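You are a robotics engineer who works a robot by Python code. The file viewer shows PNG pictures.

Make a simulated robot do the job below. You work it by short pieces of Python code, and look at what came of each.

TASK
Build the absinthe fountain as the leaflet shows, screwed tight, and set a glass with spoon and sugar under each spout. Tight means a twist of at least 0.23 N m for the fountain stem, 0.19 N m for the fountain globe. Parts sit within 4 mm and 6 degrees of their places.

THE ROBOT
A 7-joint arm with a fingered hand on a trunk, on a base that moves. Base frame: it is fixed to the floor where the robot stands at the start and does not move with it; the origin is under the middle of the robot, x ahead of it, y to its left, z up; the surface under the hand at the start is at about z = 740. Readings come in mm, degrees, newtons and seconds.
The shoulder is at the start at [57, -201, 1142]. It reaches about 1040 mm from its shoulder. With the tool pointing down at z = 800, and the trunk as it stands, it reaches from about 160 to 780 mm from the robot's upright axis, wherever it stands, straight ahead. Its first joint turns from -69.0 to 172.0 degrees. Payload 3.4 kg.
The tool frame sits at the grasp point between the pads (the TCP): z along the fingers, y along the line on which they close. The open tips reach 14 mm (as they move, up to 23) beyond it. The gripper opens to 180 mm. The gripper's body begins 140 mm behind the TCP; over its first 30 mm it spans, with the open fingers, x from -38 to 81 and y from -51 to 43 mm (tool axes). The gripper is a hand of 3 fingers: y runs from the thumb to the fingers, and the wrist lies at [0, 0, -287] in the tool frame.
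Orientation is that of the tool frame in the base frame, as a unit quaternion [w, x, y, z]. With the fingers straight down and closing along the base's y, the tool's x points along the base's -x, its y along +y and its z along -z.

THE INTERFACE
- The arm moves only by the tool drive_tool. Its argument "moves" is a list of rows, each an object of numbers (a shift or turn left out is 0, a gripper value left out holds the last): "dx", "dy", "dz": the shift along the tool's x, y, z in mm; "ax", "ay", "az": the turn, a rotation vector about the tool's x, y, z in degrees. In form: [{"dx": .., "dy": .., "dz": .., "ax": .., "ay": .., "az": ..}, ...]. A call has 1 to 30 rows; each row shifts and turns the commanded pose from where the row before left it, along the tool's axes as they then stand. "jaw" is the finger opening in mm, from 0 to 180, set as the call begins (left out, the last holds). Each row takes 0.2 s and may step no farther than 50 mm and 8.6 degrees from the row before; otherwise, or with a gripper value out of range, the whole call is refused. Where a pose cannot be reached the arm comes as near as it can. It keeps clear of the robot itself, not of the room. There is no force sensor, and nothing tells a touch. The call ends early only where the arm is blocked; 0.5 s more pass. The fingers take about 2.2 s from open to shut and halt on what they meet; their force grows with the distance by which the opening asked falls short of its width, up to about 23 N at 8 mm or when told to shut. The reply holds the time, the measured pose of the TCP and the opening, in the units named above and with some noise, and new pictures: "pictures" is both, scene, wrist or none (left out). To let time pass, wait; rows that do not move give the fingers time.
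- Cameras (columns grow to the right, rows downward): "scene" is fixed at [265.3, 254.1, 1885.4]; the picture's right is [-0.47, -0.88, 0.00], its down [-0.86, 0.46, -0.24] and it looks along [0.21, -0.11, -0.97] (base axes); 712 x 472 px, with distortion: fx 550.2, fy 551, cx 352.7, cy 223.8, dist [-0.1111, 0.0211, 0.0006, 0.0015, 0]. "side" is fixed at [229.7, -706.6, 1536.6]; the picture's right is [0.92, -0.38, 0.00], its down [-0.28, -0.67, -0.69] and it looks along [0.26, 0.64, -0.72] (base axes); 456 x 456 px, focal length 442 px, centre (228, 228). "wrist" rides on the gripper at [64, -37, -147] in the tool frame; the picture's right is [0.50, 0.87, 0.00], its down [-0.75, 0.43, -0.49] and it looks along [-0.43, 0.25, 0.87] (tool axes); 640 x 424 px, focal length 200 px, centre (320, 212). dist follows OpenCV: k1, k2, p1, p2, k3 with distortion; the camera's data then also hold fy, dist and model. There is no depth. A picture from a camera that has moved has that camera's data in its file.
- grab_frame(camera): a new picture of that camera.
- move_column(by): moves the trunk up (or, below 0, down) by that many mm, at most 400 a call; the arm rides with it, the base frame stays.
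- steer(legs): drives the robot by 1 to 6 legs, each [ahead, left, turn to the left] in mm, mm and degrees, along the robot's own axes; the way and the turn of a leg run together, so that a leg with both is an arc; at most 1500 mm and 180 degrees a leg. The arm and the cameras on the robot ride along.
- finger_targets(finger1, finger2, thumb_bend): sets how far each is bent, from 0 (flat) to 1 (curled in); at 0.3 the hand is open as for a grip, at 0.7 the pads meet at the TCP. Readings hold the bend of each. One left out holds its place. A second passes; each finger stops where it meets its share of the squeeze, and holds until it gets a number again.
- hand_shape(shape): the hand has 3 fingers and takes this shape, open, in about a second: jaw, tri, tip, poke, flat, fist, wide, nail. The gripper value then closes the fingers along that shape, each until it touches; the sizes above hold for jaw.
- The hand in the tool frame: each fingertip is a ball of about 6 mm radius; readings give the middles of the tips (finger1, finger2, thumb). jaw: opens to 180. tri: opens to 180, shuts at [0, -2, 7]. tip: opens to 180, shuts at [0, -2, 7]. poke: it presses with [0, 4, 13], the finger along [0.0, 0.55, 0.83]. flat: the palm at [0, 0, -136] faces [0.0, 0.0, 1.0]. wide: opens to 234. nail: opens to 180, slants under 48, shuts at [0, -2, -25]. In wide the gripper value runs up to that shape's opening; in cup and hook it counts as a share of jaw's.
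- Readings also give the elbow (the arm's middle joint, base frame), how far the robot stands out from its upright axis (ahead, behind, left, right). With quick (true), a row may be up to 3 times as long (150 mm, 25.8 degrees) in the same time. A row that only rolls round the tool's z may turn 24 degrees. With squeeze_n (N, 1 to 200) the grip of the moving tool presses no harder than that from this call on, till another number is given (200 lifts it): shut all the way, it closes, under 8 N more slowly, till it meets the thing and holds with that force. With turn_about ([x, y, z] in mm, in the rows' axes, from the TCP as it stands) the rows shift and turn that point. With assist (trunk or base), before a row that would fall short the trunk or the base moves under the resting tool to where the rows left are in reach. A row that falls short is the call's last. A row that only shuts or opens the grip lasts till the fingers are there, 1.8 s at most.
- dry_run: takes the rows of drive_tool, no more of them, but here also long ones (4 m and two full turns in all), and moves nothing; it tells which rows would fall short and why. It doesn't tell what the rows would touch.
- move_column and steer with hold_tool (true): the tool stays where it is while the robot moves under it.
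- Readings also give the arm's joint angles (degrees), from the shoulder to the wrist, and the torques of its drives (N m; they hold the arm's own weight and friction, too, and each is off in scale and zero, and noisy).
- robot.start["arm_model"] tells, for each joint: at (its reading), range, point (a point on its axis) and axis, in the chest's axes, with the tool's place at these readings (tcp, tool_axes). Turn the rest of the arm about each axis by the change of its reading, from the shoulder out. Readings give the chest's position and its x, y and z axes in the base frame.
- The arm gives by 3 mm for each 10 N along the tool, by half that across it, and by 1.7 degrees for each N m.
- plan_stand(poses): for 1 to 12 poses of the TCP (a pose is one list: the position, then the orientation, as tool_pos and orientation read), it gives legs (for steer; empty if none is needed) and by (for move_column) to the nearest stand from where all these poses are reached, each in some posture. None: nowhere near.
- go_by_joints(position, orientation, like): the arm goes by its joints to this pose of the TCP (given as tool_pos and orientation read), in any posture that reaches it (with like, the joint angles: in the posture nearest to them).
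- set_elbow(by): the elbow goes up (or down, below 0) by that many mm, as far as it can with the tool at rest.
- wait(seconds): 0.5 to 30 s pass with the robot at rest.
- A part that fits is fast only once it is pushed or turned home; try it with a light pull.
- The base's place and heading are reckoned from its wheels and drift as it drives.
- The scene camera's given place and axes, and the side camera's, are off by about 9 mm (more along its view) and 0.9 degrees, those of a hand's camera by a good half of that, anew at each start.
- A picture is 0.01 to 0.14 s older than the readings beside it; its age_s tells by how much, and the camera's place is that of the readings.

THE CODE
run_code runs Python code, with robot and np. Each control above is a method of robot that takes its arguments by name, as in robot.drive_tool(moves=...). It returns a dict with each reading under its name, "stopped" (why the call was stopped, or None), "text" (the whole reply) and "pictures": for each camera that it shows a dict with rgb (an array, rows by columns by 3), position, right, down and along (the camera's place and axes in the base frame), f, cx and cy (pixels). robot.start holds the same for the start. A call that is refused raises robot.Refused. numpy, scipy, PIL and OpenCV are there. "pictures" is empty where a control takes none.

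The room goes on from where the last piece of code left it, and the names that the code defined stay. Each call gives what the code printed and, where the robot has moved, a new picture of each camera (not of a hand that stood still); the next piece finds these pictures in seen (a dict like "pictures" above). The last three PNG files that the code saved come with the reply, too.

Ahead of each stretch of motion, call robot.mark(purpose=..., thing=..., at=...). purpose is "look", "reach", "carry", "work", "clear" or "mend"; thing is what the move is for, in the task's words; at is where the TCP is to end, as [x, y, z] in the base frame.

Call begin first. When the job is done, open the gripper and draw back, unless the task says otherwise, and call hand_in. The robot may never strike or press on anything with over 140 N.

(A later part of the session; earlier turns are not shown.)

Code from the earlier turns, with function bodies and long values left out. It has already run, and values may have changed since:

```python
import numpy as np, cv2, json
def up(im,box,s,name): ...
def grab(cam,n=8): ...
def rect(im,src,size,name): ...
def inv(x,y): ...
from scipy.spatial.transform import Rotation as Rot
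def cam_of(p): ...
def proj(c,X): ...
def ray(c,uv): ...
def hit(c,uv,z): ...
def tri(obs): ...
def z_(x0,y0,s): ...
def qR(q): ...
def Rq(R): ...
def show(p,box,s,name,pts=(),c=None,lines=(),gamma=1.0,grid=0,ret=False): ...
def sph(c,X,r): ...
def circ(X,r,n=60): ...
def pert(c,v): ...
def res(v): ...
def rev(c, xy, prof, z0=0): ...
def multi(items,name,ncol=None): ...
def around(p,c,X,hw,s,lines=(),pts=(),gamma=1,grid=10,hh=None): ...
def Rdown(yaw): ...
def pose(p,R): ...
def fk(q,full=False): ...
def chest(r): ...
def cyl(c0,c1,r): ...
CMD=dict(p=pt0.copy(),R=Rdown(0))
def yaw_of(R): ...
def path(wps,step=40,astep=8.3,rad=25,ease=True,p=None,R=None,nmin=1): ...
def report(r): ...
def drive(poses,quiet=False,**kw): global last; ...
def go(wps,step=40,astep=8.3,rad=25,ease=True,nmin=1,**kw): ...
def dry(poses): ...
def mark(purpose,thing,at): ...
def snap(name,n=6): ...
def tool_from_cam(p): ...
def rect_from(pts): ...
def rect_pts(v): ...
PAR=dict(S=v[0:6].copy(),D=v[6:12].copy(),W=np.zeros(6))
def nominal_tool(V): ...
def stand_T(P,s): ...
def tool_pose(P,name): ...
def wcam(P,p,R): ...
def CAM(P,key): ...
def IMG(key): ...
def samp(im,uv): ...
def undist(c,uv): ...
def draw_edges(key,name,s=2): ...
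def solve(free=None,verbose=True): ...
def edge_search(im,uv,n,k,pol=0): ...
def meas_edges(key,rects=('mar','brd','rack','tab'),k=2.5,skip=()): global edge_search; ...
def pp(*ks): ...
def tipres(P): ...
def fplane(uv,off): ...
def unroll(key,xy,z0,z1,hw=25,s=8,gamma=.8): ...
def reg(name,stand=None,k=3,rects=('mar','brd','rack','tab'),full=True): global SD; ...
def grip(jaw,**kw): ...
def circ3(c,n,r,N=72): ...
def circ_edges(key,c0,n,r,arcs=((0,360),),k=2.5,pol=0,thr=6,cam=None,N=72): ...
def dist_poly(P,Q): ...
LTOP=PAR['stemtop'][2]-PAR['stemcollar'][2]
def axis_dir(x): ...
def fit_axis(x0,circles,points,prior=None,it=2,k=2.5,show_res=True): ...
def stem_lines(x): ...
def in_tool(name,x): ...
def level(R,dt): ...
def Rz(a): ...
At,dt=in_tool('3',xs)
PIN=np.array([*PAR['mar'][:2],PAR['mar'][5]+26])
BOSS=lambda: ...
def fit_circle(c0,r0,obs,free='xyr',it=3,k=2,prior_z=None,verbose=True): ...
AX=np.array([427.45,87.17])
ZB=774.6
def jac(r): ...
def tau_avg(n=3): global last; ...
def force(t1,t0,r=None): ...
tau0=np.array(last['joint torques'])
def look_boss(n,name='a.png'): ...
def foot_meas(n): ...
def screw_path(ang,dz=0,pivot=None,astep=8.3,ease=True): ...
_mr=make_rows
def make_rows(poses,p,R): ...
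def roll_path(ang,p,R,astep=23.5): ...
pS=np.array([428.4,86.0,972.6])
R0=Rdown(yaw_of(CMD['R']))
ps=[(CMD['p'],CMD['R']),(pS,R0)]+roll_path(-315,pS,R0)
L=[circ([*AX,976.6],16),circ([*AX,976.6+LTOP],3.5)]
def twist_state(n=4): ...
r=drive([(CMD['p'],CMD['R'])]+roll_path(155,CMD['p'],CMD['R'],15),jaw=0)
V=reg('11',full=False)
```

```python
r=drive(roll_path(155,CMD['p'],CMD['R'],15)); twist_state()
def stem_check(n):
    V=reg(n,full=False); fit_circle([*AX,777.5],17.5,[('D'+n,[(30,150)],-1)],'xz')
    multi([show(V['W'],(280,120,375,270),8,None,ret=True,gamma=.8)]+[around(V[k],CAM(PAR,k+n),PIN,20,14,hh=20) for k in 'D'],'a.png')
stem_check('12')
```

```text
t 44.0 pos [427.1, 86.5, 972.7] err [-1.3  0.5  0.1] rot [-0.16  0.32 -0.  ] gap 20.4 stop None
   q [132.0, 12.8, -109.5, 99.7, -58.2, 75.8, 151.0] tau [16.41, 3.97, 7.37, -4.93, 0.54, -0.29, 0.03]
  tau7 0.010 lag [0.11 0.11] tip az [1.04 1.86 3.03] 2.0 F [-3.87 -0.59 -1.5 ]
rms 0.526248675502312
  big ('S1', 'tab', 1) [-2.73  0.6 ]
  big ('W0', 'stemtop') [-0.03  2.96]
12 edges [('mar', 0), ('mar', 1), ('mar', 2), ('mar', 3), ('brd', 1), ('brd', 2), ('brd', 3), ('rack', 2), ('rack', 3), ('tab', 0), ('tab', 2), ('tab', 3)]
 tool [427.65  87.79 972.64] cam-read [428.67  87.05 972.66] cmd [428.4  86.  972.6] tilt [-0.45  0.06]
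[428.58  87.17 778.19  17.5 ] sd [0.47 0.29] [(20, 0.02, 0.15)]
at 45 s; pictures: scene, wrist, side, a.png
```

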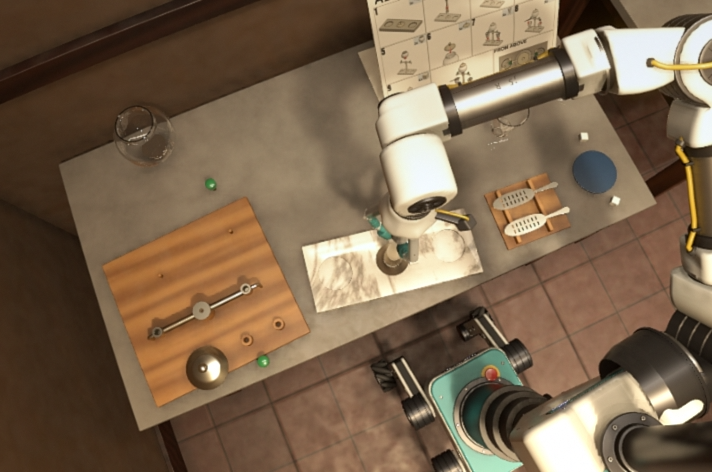

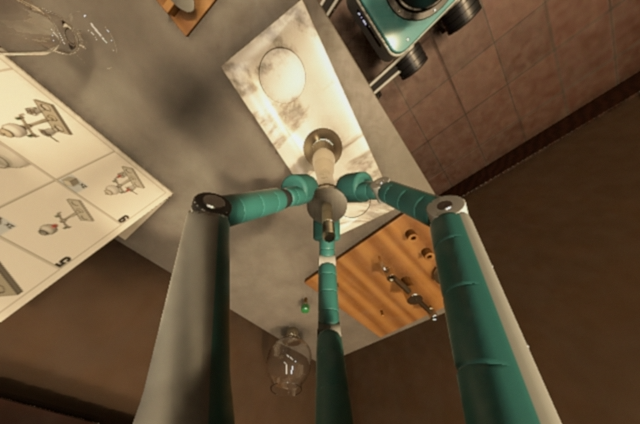

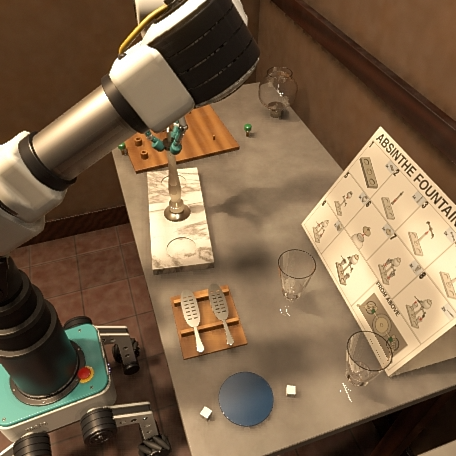

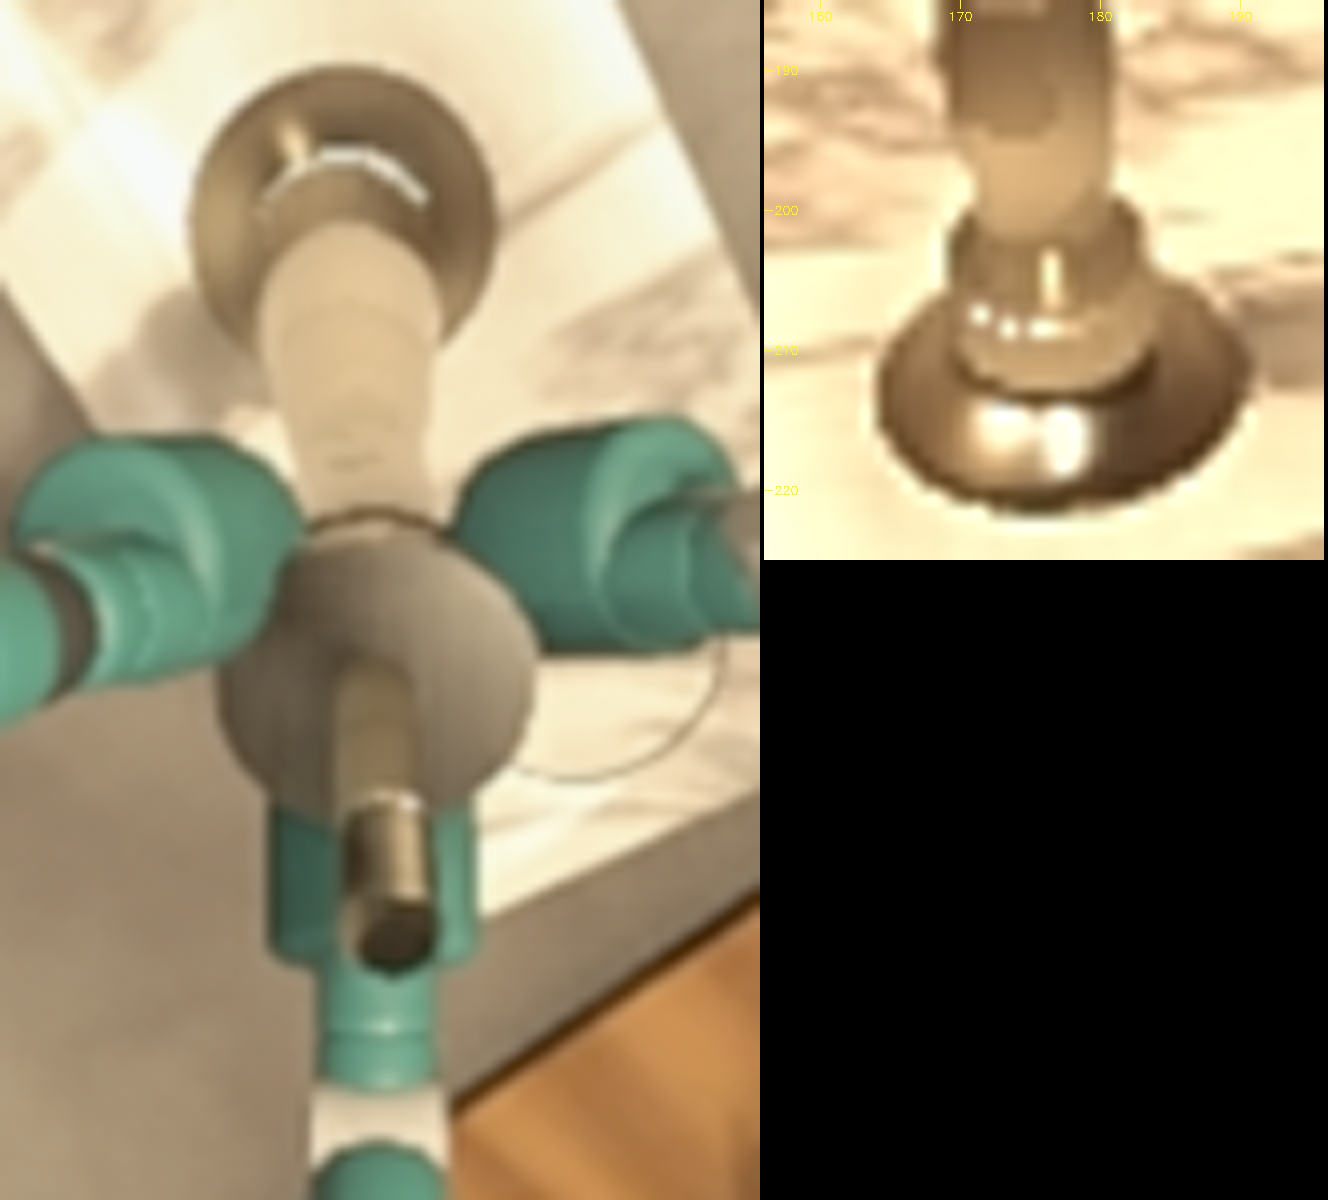

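```python
def regrip_back(p,ang=-310,jaw=46):
    R0=CMD['R']; ps=[(CMD['p'],R0)]+([(p,R0)] if np.linalg.norm(p-CMD['p'])>.01 else [])+roll_path(ang,p,R0)
    return drive(ps,jaw=jaw)
def stroke(ang,close=False,astep=15,**kw):
    return drive(([(CMD['p'],CMD['R'])] if close else [])+roll_path(ang,CMD['p'],CMD['R'],astep),jaw=0,**kw)
regrip_back(np.array([428.3,85.8,971.0])); stroke(155,True); twist_state(); stem_check('13')
```

```text
t 50.4 pos [426.5, 88.3, 972.0] err [-1.8  2.5  1. ] rot [-0.11  0.03  0.19] gap 47.2 stop None
   q [106.8, 13.4, -80.3, 98.7, -79.8, 100.4, -149.2] tau [18.29, 1.51, 7.19, -2.05, 0.72, 0.19, 0.1]
t 54.8 pos [427.6, 87.2, 972.8] err [-0.7  1.4  1.8] rot [-0.11  0.12 -0.16] gap 23.1 stop None
   q [115.6, 14.5, -90.6, 98.9, -72.6, 91.3, 3.5] tau [17.74, 1.08, 7.88, -2.69, 1.68, -0.25, 0.12]
  tau7 0.075 lag [-0.16 -0.11] tip az [2.62 1.02 2.69] 2.1 F [ 0.71 -1.75  0.25]
rms 0.5320486009279234
  big ('S1', 'tab', 1) [-2.73  0.6 ]
  big ('W0', 'stemtop') [-0.03  2.96]
13 edges [('mar', 0), ('mar', 1), ('mar', 2), ('mar', 3), ('brd', 0), ('brd', 1), ('rack', 0), ('rack', 1), ('rack', 2), ('rack', 3), ('tab', 0), ('tab', 1)]
 tool [427.25  86.94 971.38] cam-read [428.9   85.95 969.76] cmd [428.3  85.8 971. ] tilt [-0.21 -0.17]
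[429.1   87.17 777.8   17.5 ] sd [0.48 0.31] [(20, 0.02, 0.19)]
at 56 s; pictures: scene, wrist, side, a.png
```

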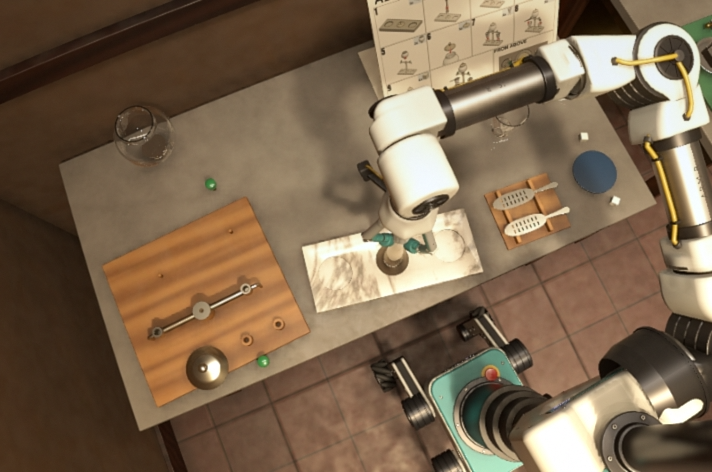

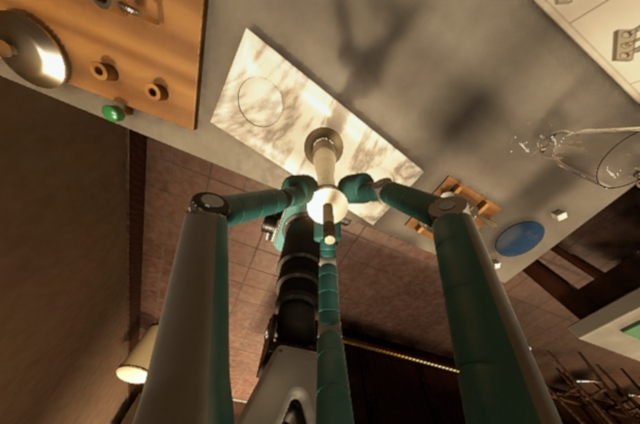

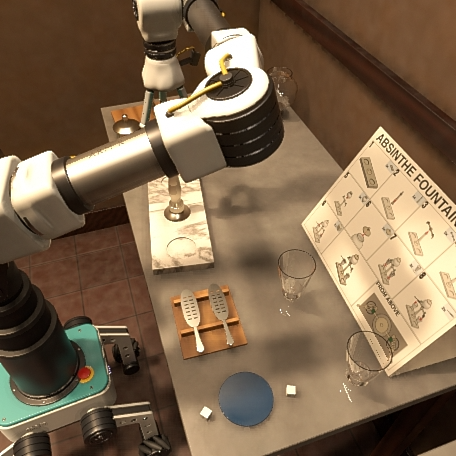

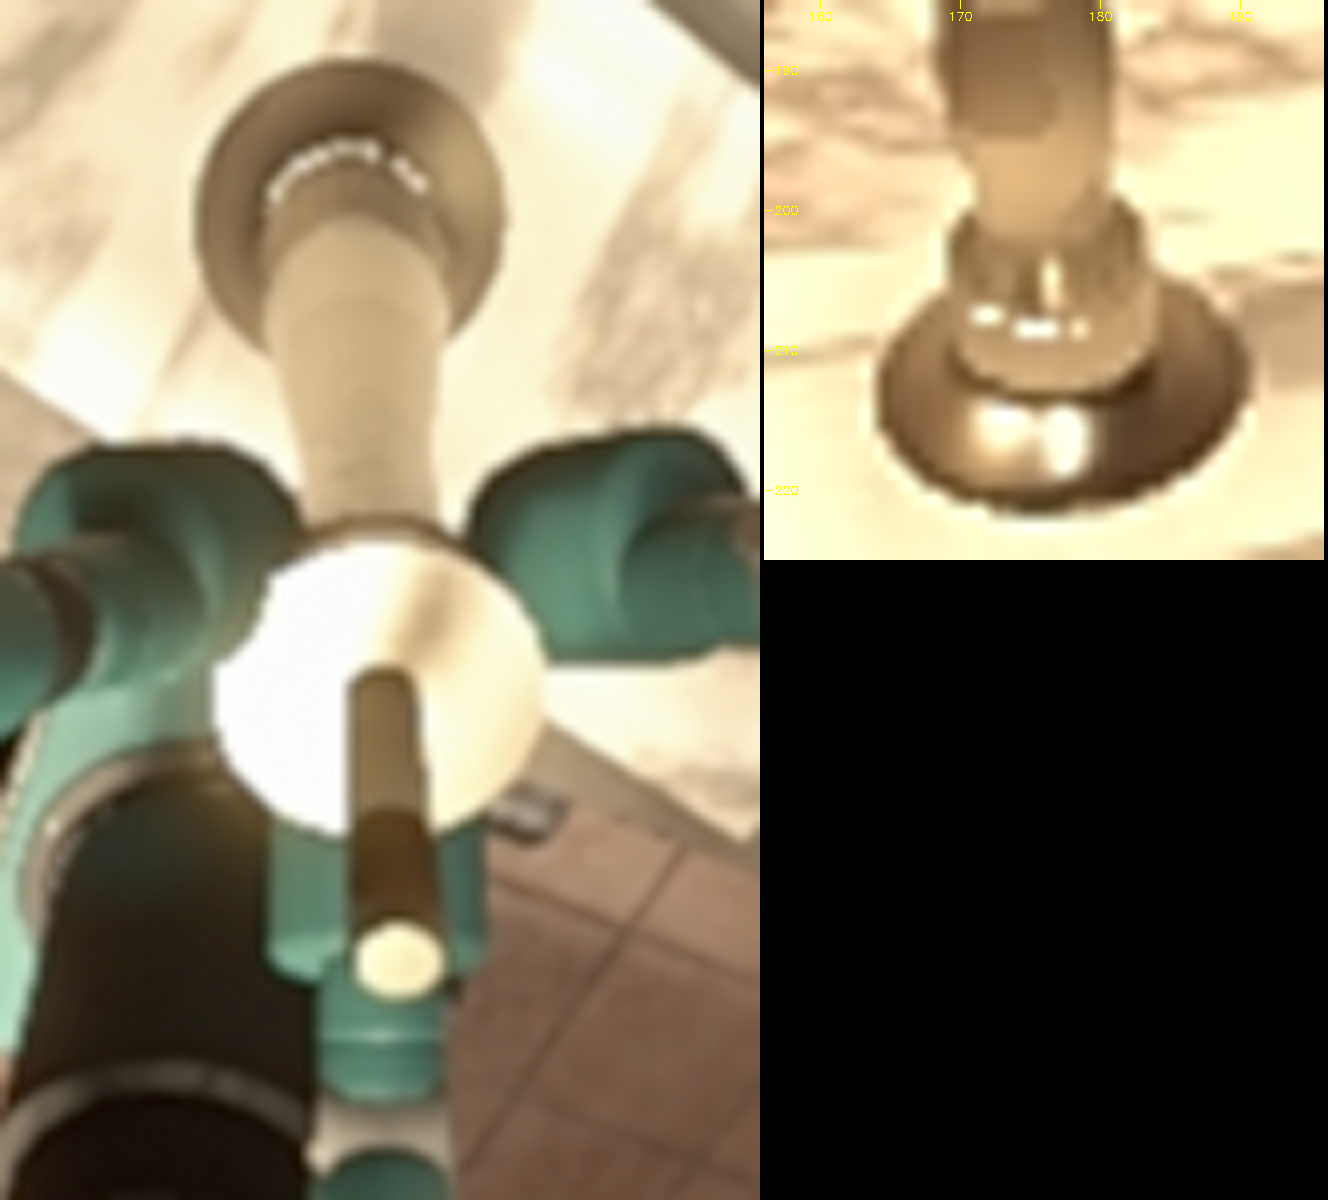

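```python
stroke(155); twist_state(); stem_check('14')
```

```text
t 59.2 pos [426.4, 88.2, 971.2] err [-1.9  2.4  0.2] rot [ 0.21  0.15 -0.  ] gap 23.6 stop None
   q [132.1, 13.2, -108.8, 100.2, -58.5, 76.1, 151.4] tau [16.72, 3.99, 5.72, -4.31, 0.66, 0.25, 0.2]
  tau7 0.090 lag [0.23 0.18] tip az [ 2.62 -0.5   2.69] 1.6 F [-2.71  1.7  -1.1 ]
rms 0.5327579176411165
  big ('S1', 'tab', 1) [-2.73  0.6 ]
  big ('W0', 'stemtop') [-0.03  2.96]
14 edges [('mar', 0), ('mar', 1), ('mar', 2), ('mar', 3), ('brd', 1), ('brd', 2), ('brd', 3), ('rack', 2), ('rack', 3), ('tab', 0), ('tab', 2), ('tab', 3)]
 tool [427.34  87.67 971.18] cam-read [427.14  85.86 971.96] cmd [428.3  85.8 971. ] tilt [-0.21  0.18]
[429.14  87.17 777.5   17.5 ] sd [0.53 0.35] [(20, 0.01, 0.26)]
at 61 s; pictures: scene, wrist, side, a.png
```

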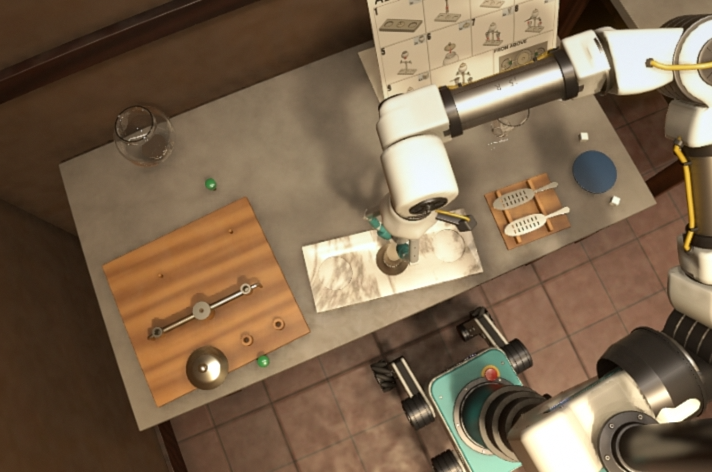

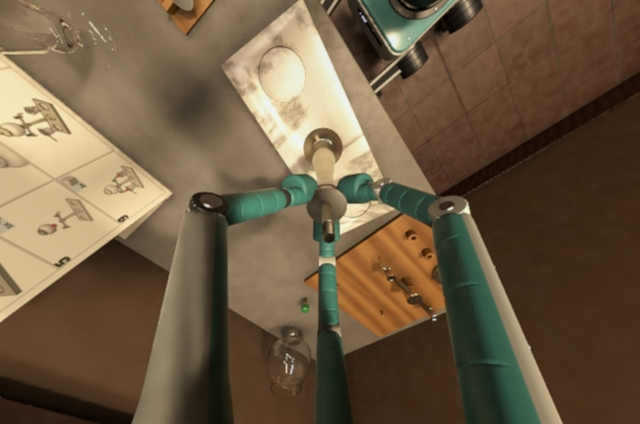

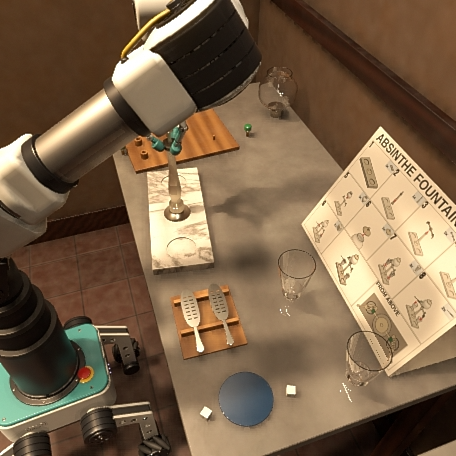

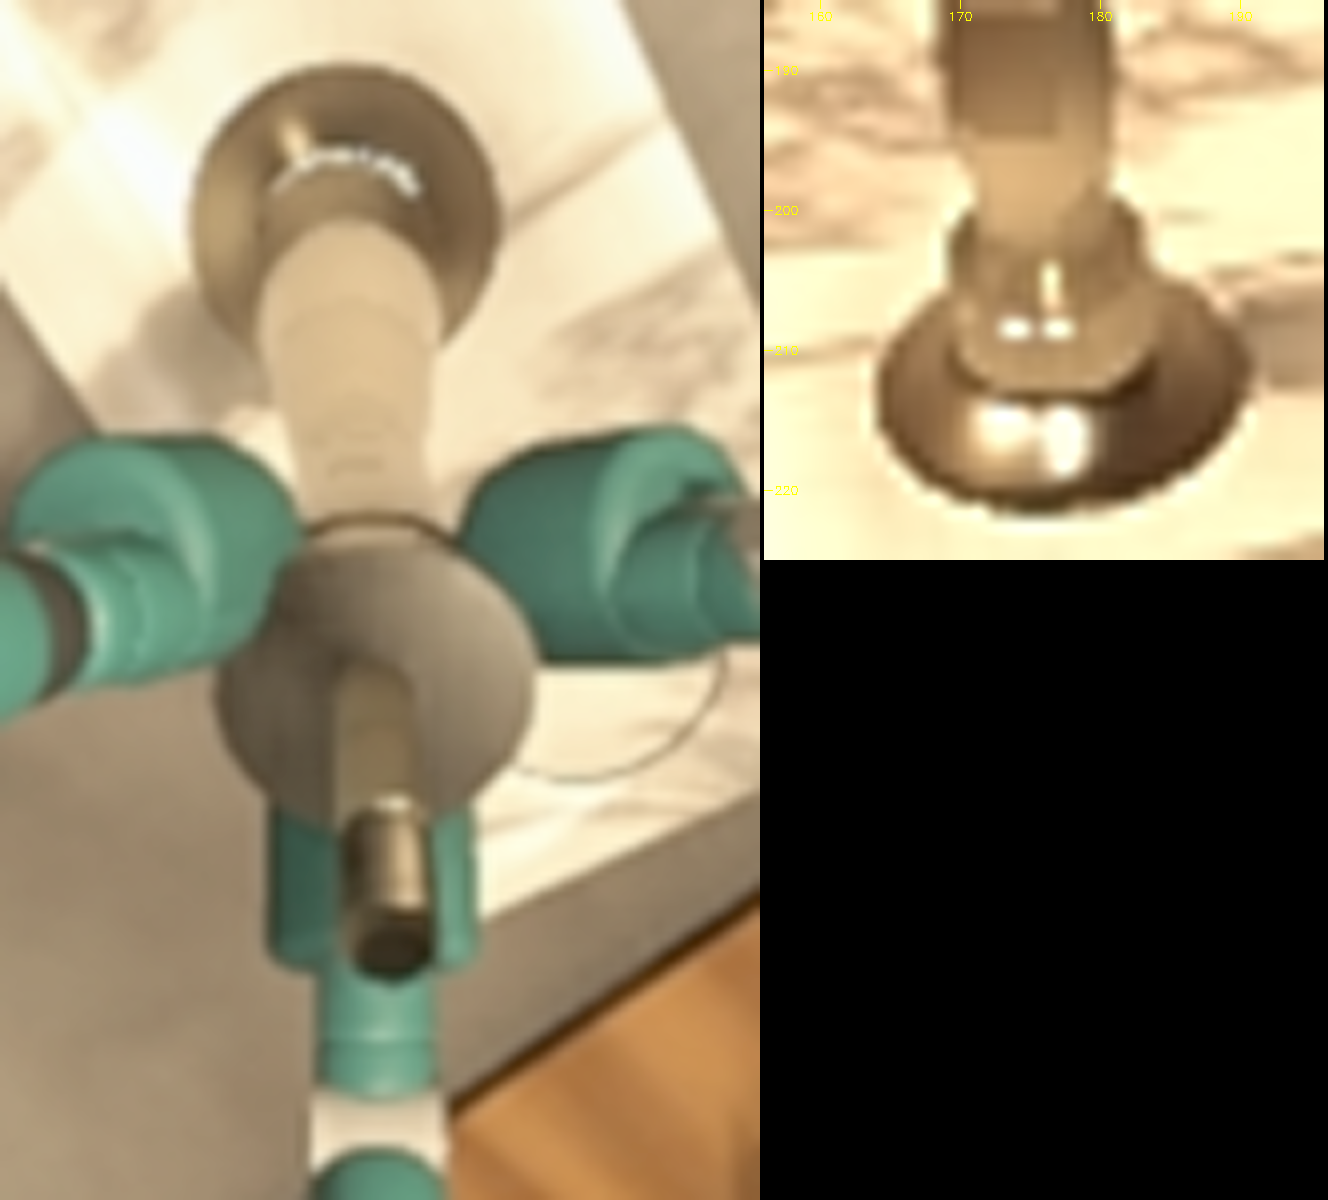

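```python
regrip_back(np.array([428.3,85.6,970.0])); stroke(155,True); twist_state(); stem_check('15')
```

```text
t 65.4 pos [426.5, 88.5, 970.8] err [-1.8  2.9  0.8] rot [ 0.1   0.33 -0.06] gap 45.8 stop None
   q [105.2, 13.4, -79.7, 98.5, -80.8, 100.8, -149.3] tau [18.17, 1.43, 7.95, -1.44, 1.0, 0.22, 0.01]
t 69.3 pos [429.7, 86.3, 970.0] err [1.4 0.7 0. ] rot [-0.45  0.15 -0.05] gap 21.8 stop None
   q [115.9, 14.4, -90.7, 98.8, -72.5, 91.5, 3.5] tau [18.08, 1.52, 7.55, -3.06, 1.78, 0.04, 0.09]
  tau7 0.045 lag [-0.27 -0.24] tip az [ 2.78 -0.58 -0.74] 0.5 F [ 1.83 -0.46  0.11]
rms 0.552560584400561
  big v15 [-3.1   1.01  1.66  0.07  0.97  1.15]
  big ('S1', 'tab', 1) [-2.73  0.6 ]
  big ('W0', 'stemtop') [-0.03  2.96]
15 edges [('mar', 0), ('mar', 1), ('mar', 2), ('mar', 3), ('brd', 0), ('brd', 1), ('rack', 0), ('rack', 1), ('rack', 2), ('rack', 3), ('tab', 0), ('tab', 1)]
 tool [427.52  86.58 970.43] cam-read [428.97  85.65 969.53] cmd [428.3  85.6 970. ] tilt [ 0.01 -0.04]
[429.46  87.17 777.38  17.5 ] sd [0.56 0.35] [(20, 0.0, 0.31)]
at 71 s; pictures: scene, wrist, side, a.png
```

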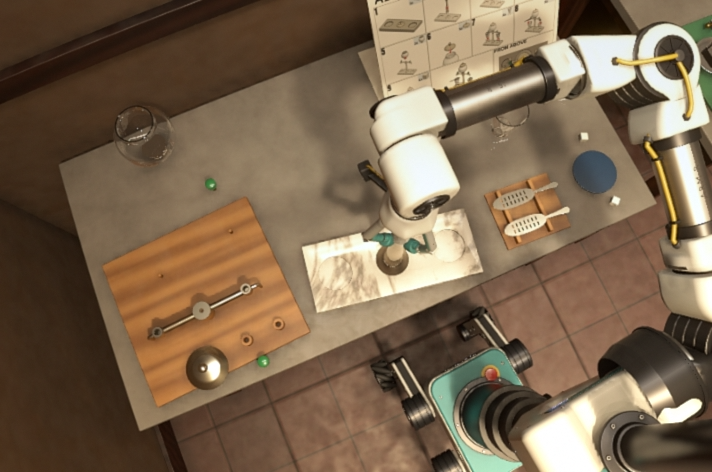

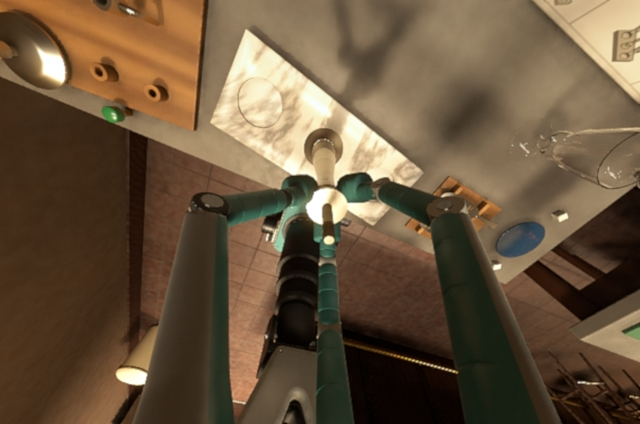

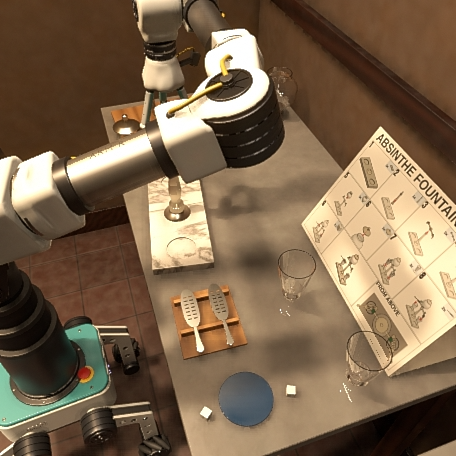

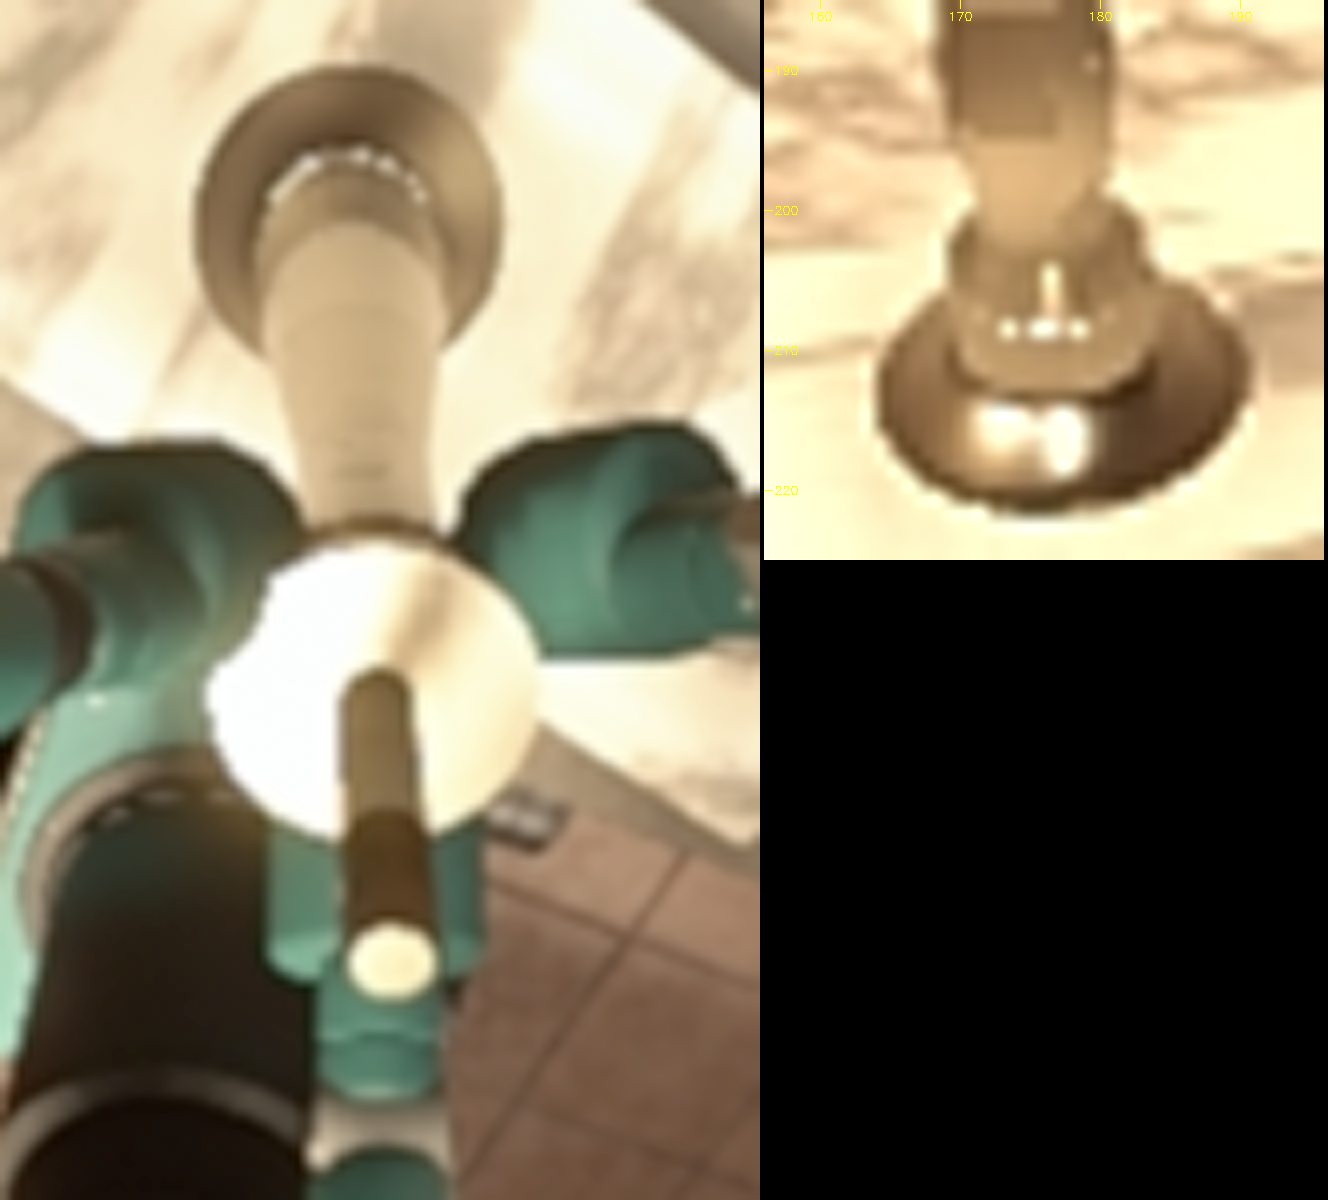

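```python
stroke(75,astep=12); twist_state(); stem_check('16')
```

```text
t 72.9 pos [427.4, 86.1, 971.1] err [-0.9  0.5  1.1] rot [ 0.07  0.25 -0.23] gap 21.8 stop None
   q [122.5, 14.6, -98.0, 99.3, -66.9, 85.0, 76.2] tau [16.75, 1.99, 7.67, -3.69, 1.18, -0.42, 0.16]
  tau7 0.065 lag [-0.23 -0.26] tip az [ 4.67 -0.58 -0.74] 1.1 F [-0.47 -1.87 -0.06]
rms 0.5629323789132908
  big v15 [-3.1   1.01  1.66  0.07  0.97  1.15]
  big ('S1', 'tab', 1) [-2.73  0.6 ]
  big ('W0', 'stemtop') [-0.03  2.96]
16 edges [('mar', 0), ('mar', 1), ('mar', 2), ('mar', 3), ('brd', 0), ('brd', 1), ('brd', 2), ('brd', 3), ('rack', 0), ('rack', 3), ('tab', 0), ('tab', 3)]
 tool [426.88  86.94 970.3 ] cam-read [427.63  85.   969.67] cmd [428.3  85.6 970. ] tilt [-0.4   0.05]
[429.79  87.17 777.14  17.5 ] sd [0.56 0.36] [(20, 0.01, 0.32)]
at 74 s; pictures: scene, wrist, side, a.png
```

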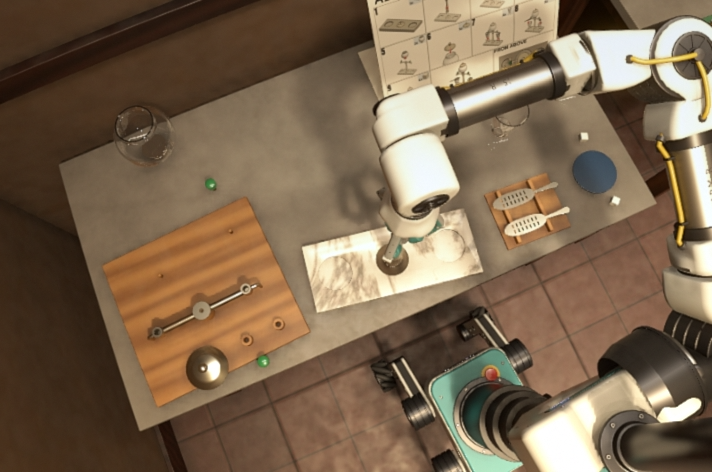

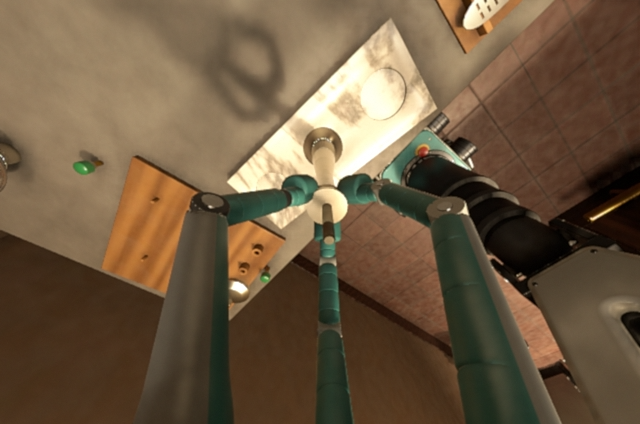

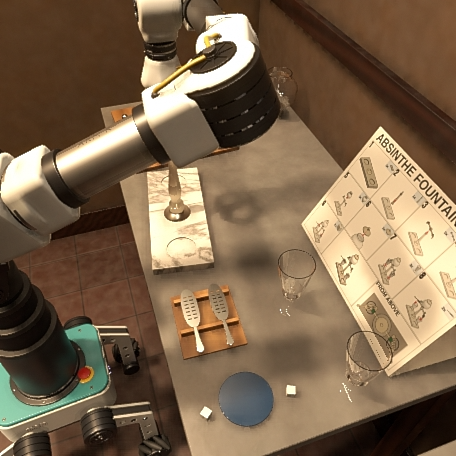

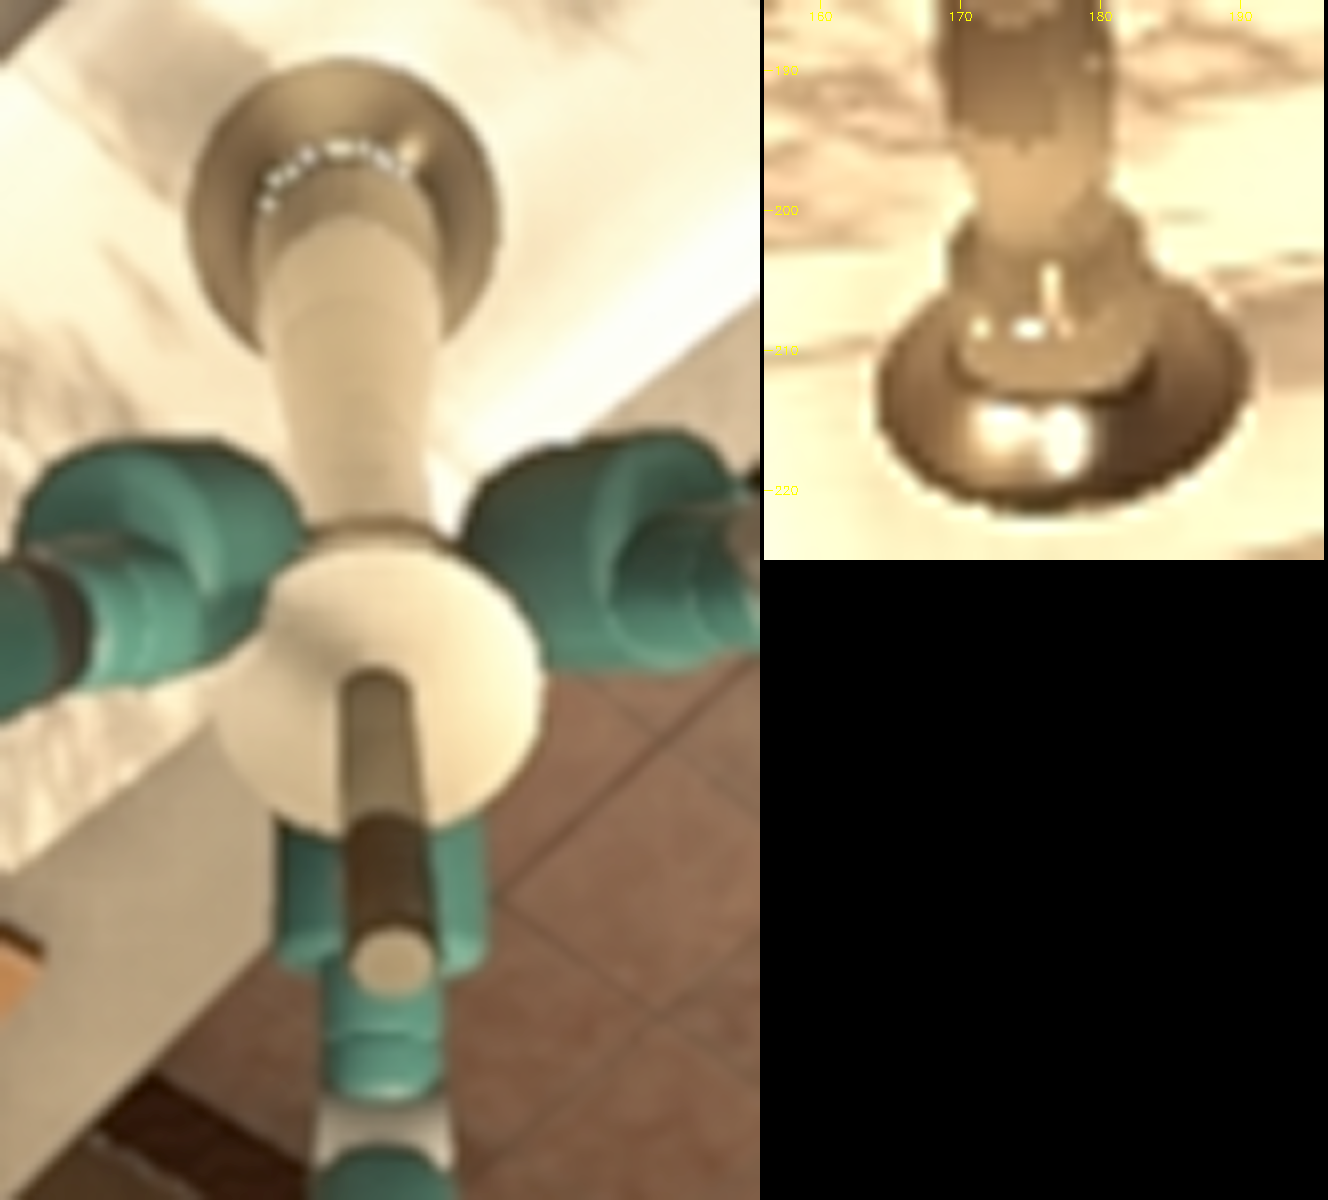

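```python
stroke(85,astep=12); twist_state(); stem_check('17')
```

```text
t 76.6 pos [426.7, 86.6, 970.8] err [-1.6  1.   0.8] rot [ 0.21  0.25 -0.08] gap 21.9 stop None
   q [131.2, 13.3, -108.6, 100.2, -59.2, 76.1, 156.8] tau [16.62, 3.6, 6.53, -4.31, 0.49, 0.24, 0.14]
  tau7 0.130 lag [ 0.04 -0.04] tip az [ 2.88 -0.58 -0.74] 0.5 F [-2.71  1.41 -0.44]
rms 0.5573744993919234
  big v15 [-3.1   1.01  1.66  0.07  0.97  1.15]
  big ('S1', 'tab', 1) [-2.73  0.6 ]
  big ('W0', 'stemtop') [-0.03  2.96]
17 edges [('mar', 0), ('mar', 1), ('mar', 2), ('mar', 3), ('brd', 1), ('brd', 2), ('brd', 3), ('rack', 2), ('rack', 3), ('tab', 0), ('tab', 2), ('tab', 3)]
 tool [427.15  87.43 970.19] cam-read [427.6   87.63 969.2 ] cmd [428.3  85.6 970. ] tilt [-0.16  0.19]
[430.4   87.17 777.    17.5 ] sd [0.6  0.37] [(20, 0.01, 0.38)]
at 78 s; pictures: scene, wrist, side, a.png
```

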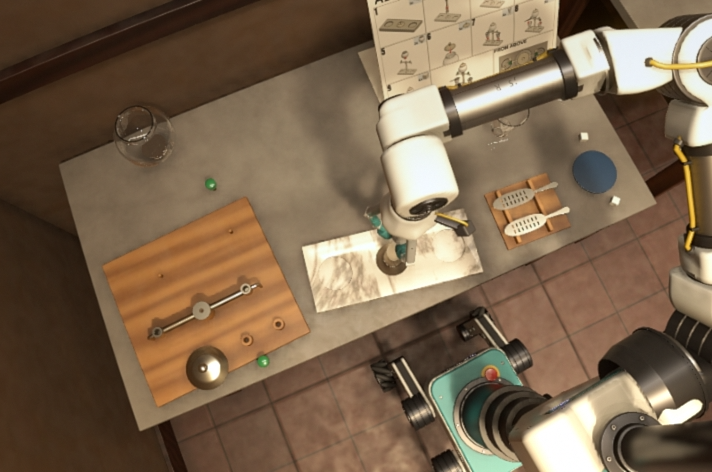

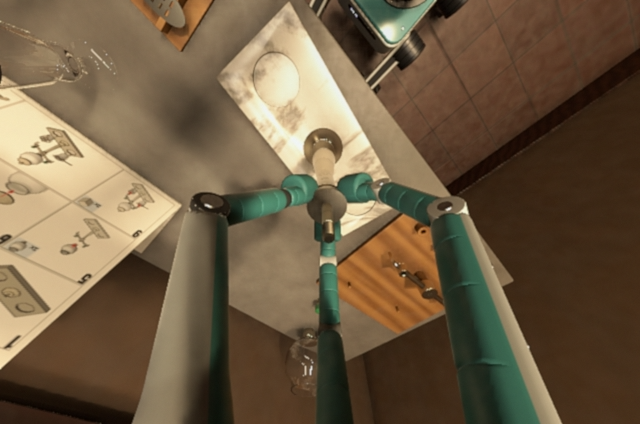

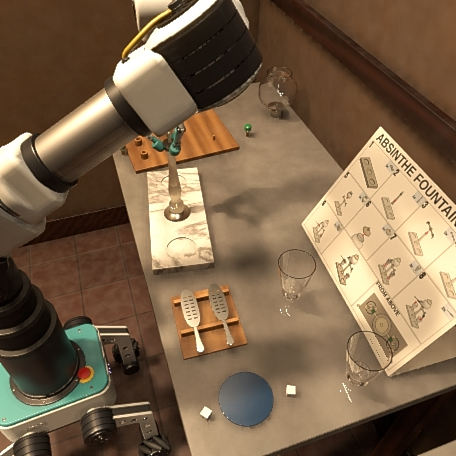

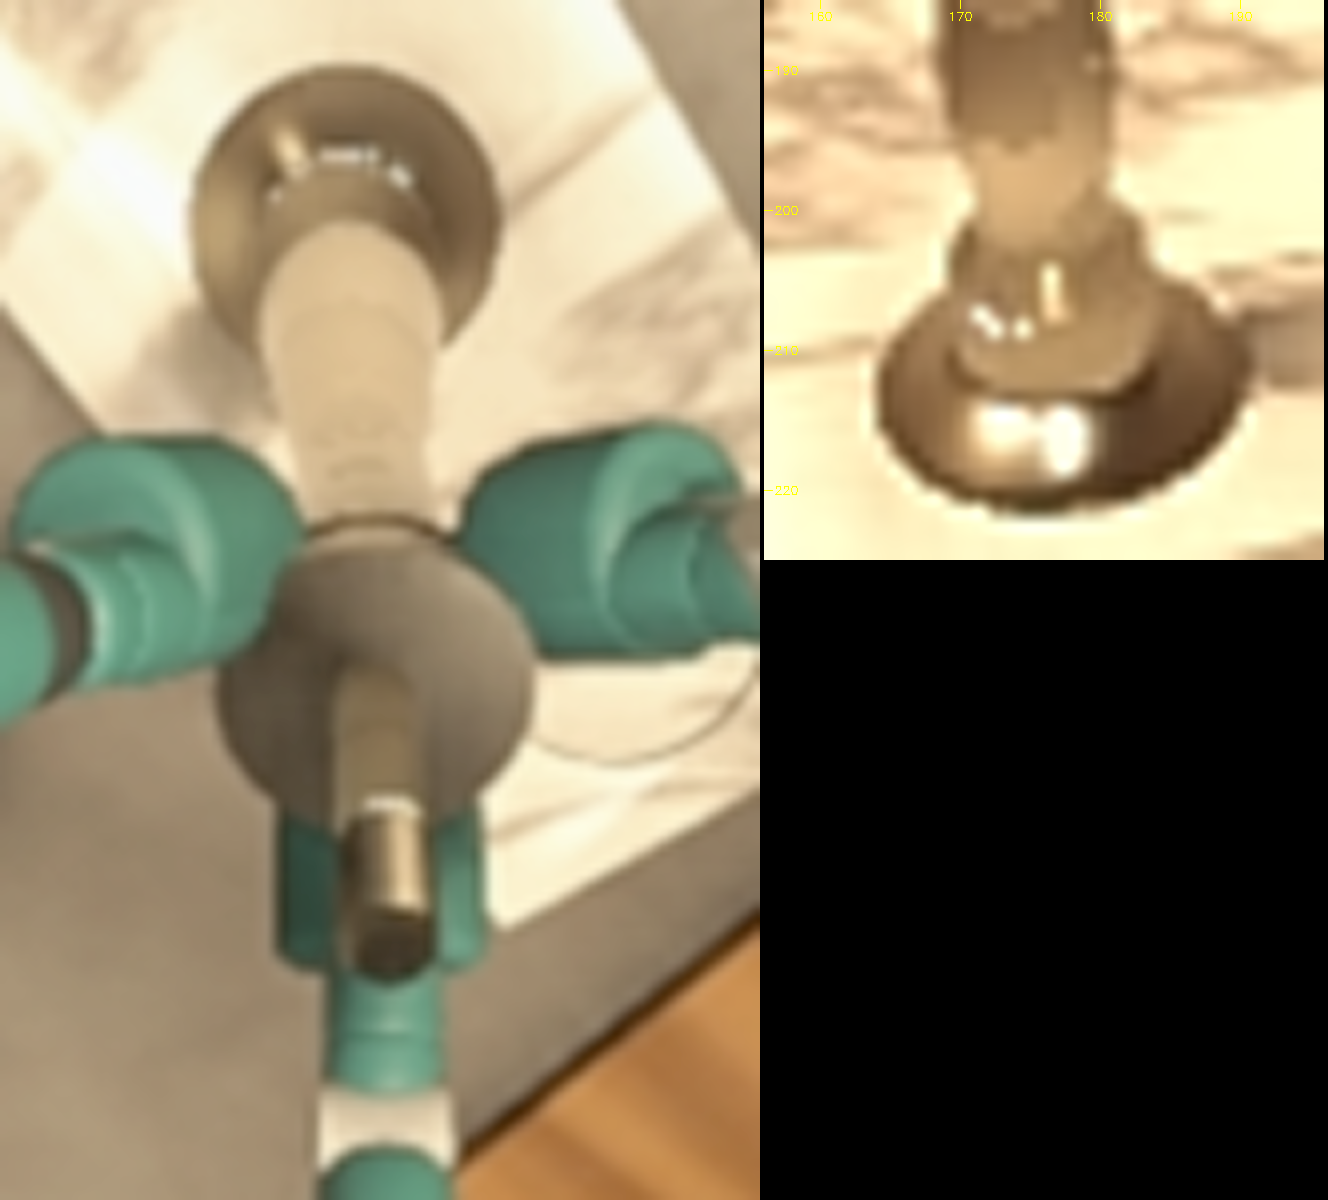

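```python
regrip_back(np.array([428.3,85.6,969.0]),-315); stroke(100,True,12); twist_state(); stem_check('18')
```

```text
t 82.9 pos [427.1, 86.6, 970.8] err [-1.2  1.   1.8] rot [-0.14 -0.08 -0.06] gap 46.4 stop None
   q [105.1, 13.3, -79.6, 98.6, -81.2, 101.0, -149.1] tau [18.21, 0.42, 7.54, -2.11, 0.89, 0.15, 0.07]
t 86.4 pos [426.8, 88.3, 970.4] err [-1.5  2.7  1.4] rot [0.21 0.09 0.02] gap 21.5 stop None
   q [112.5, 14.4, -86.4, 99.0, -75.3, 94.7, -50.4] tau [18.24, 2.67, 7.18, -2.21, 0.65, 0.32, 0.07]
  tau7 0.073 lag [0.28 0.19] tip az [ 1.36 -2.61 -0.84] -0.7 F [-1.3   1.47  1.99]
rms 0.5611628874249058
  big v15 [-3.1   1.01  1.66  0.07  0.97  1.15]
  big ('S1', 'tab', 1) [-2.73  0.6 ]
  big ('W0', 'stemtop') [-0.03  2.96]
18 edges [('mar', 0), ('mar', 1), ('mar', 2), ('mar', 3), ('rack', 0), ('rack', 1), ('rack', 2), ('rack', 3), ('tab', 0), ('tab', 1), ('tab', 2)]
 tool [426.9   87.26 969.68] cam-read [427.67  86.57 967.97] cmd [428.3  85.6 969. ] tilt [-0.1   0.16]
[430.58  87.17 777.02  17.5 ] sd [0.61 0.36] [(20, 0.02, 0.43)]
at 88 s; pictures: scene, wrist, side, a.png
```

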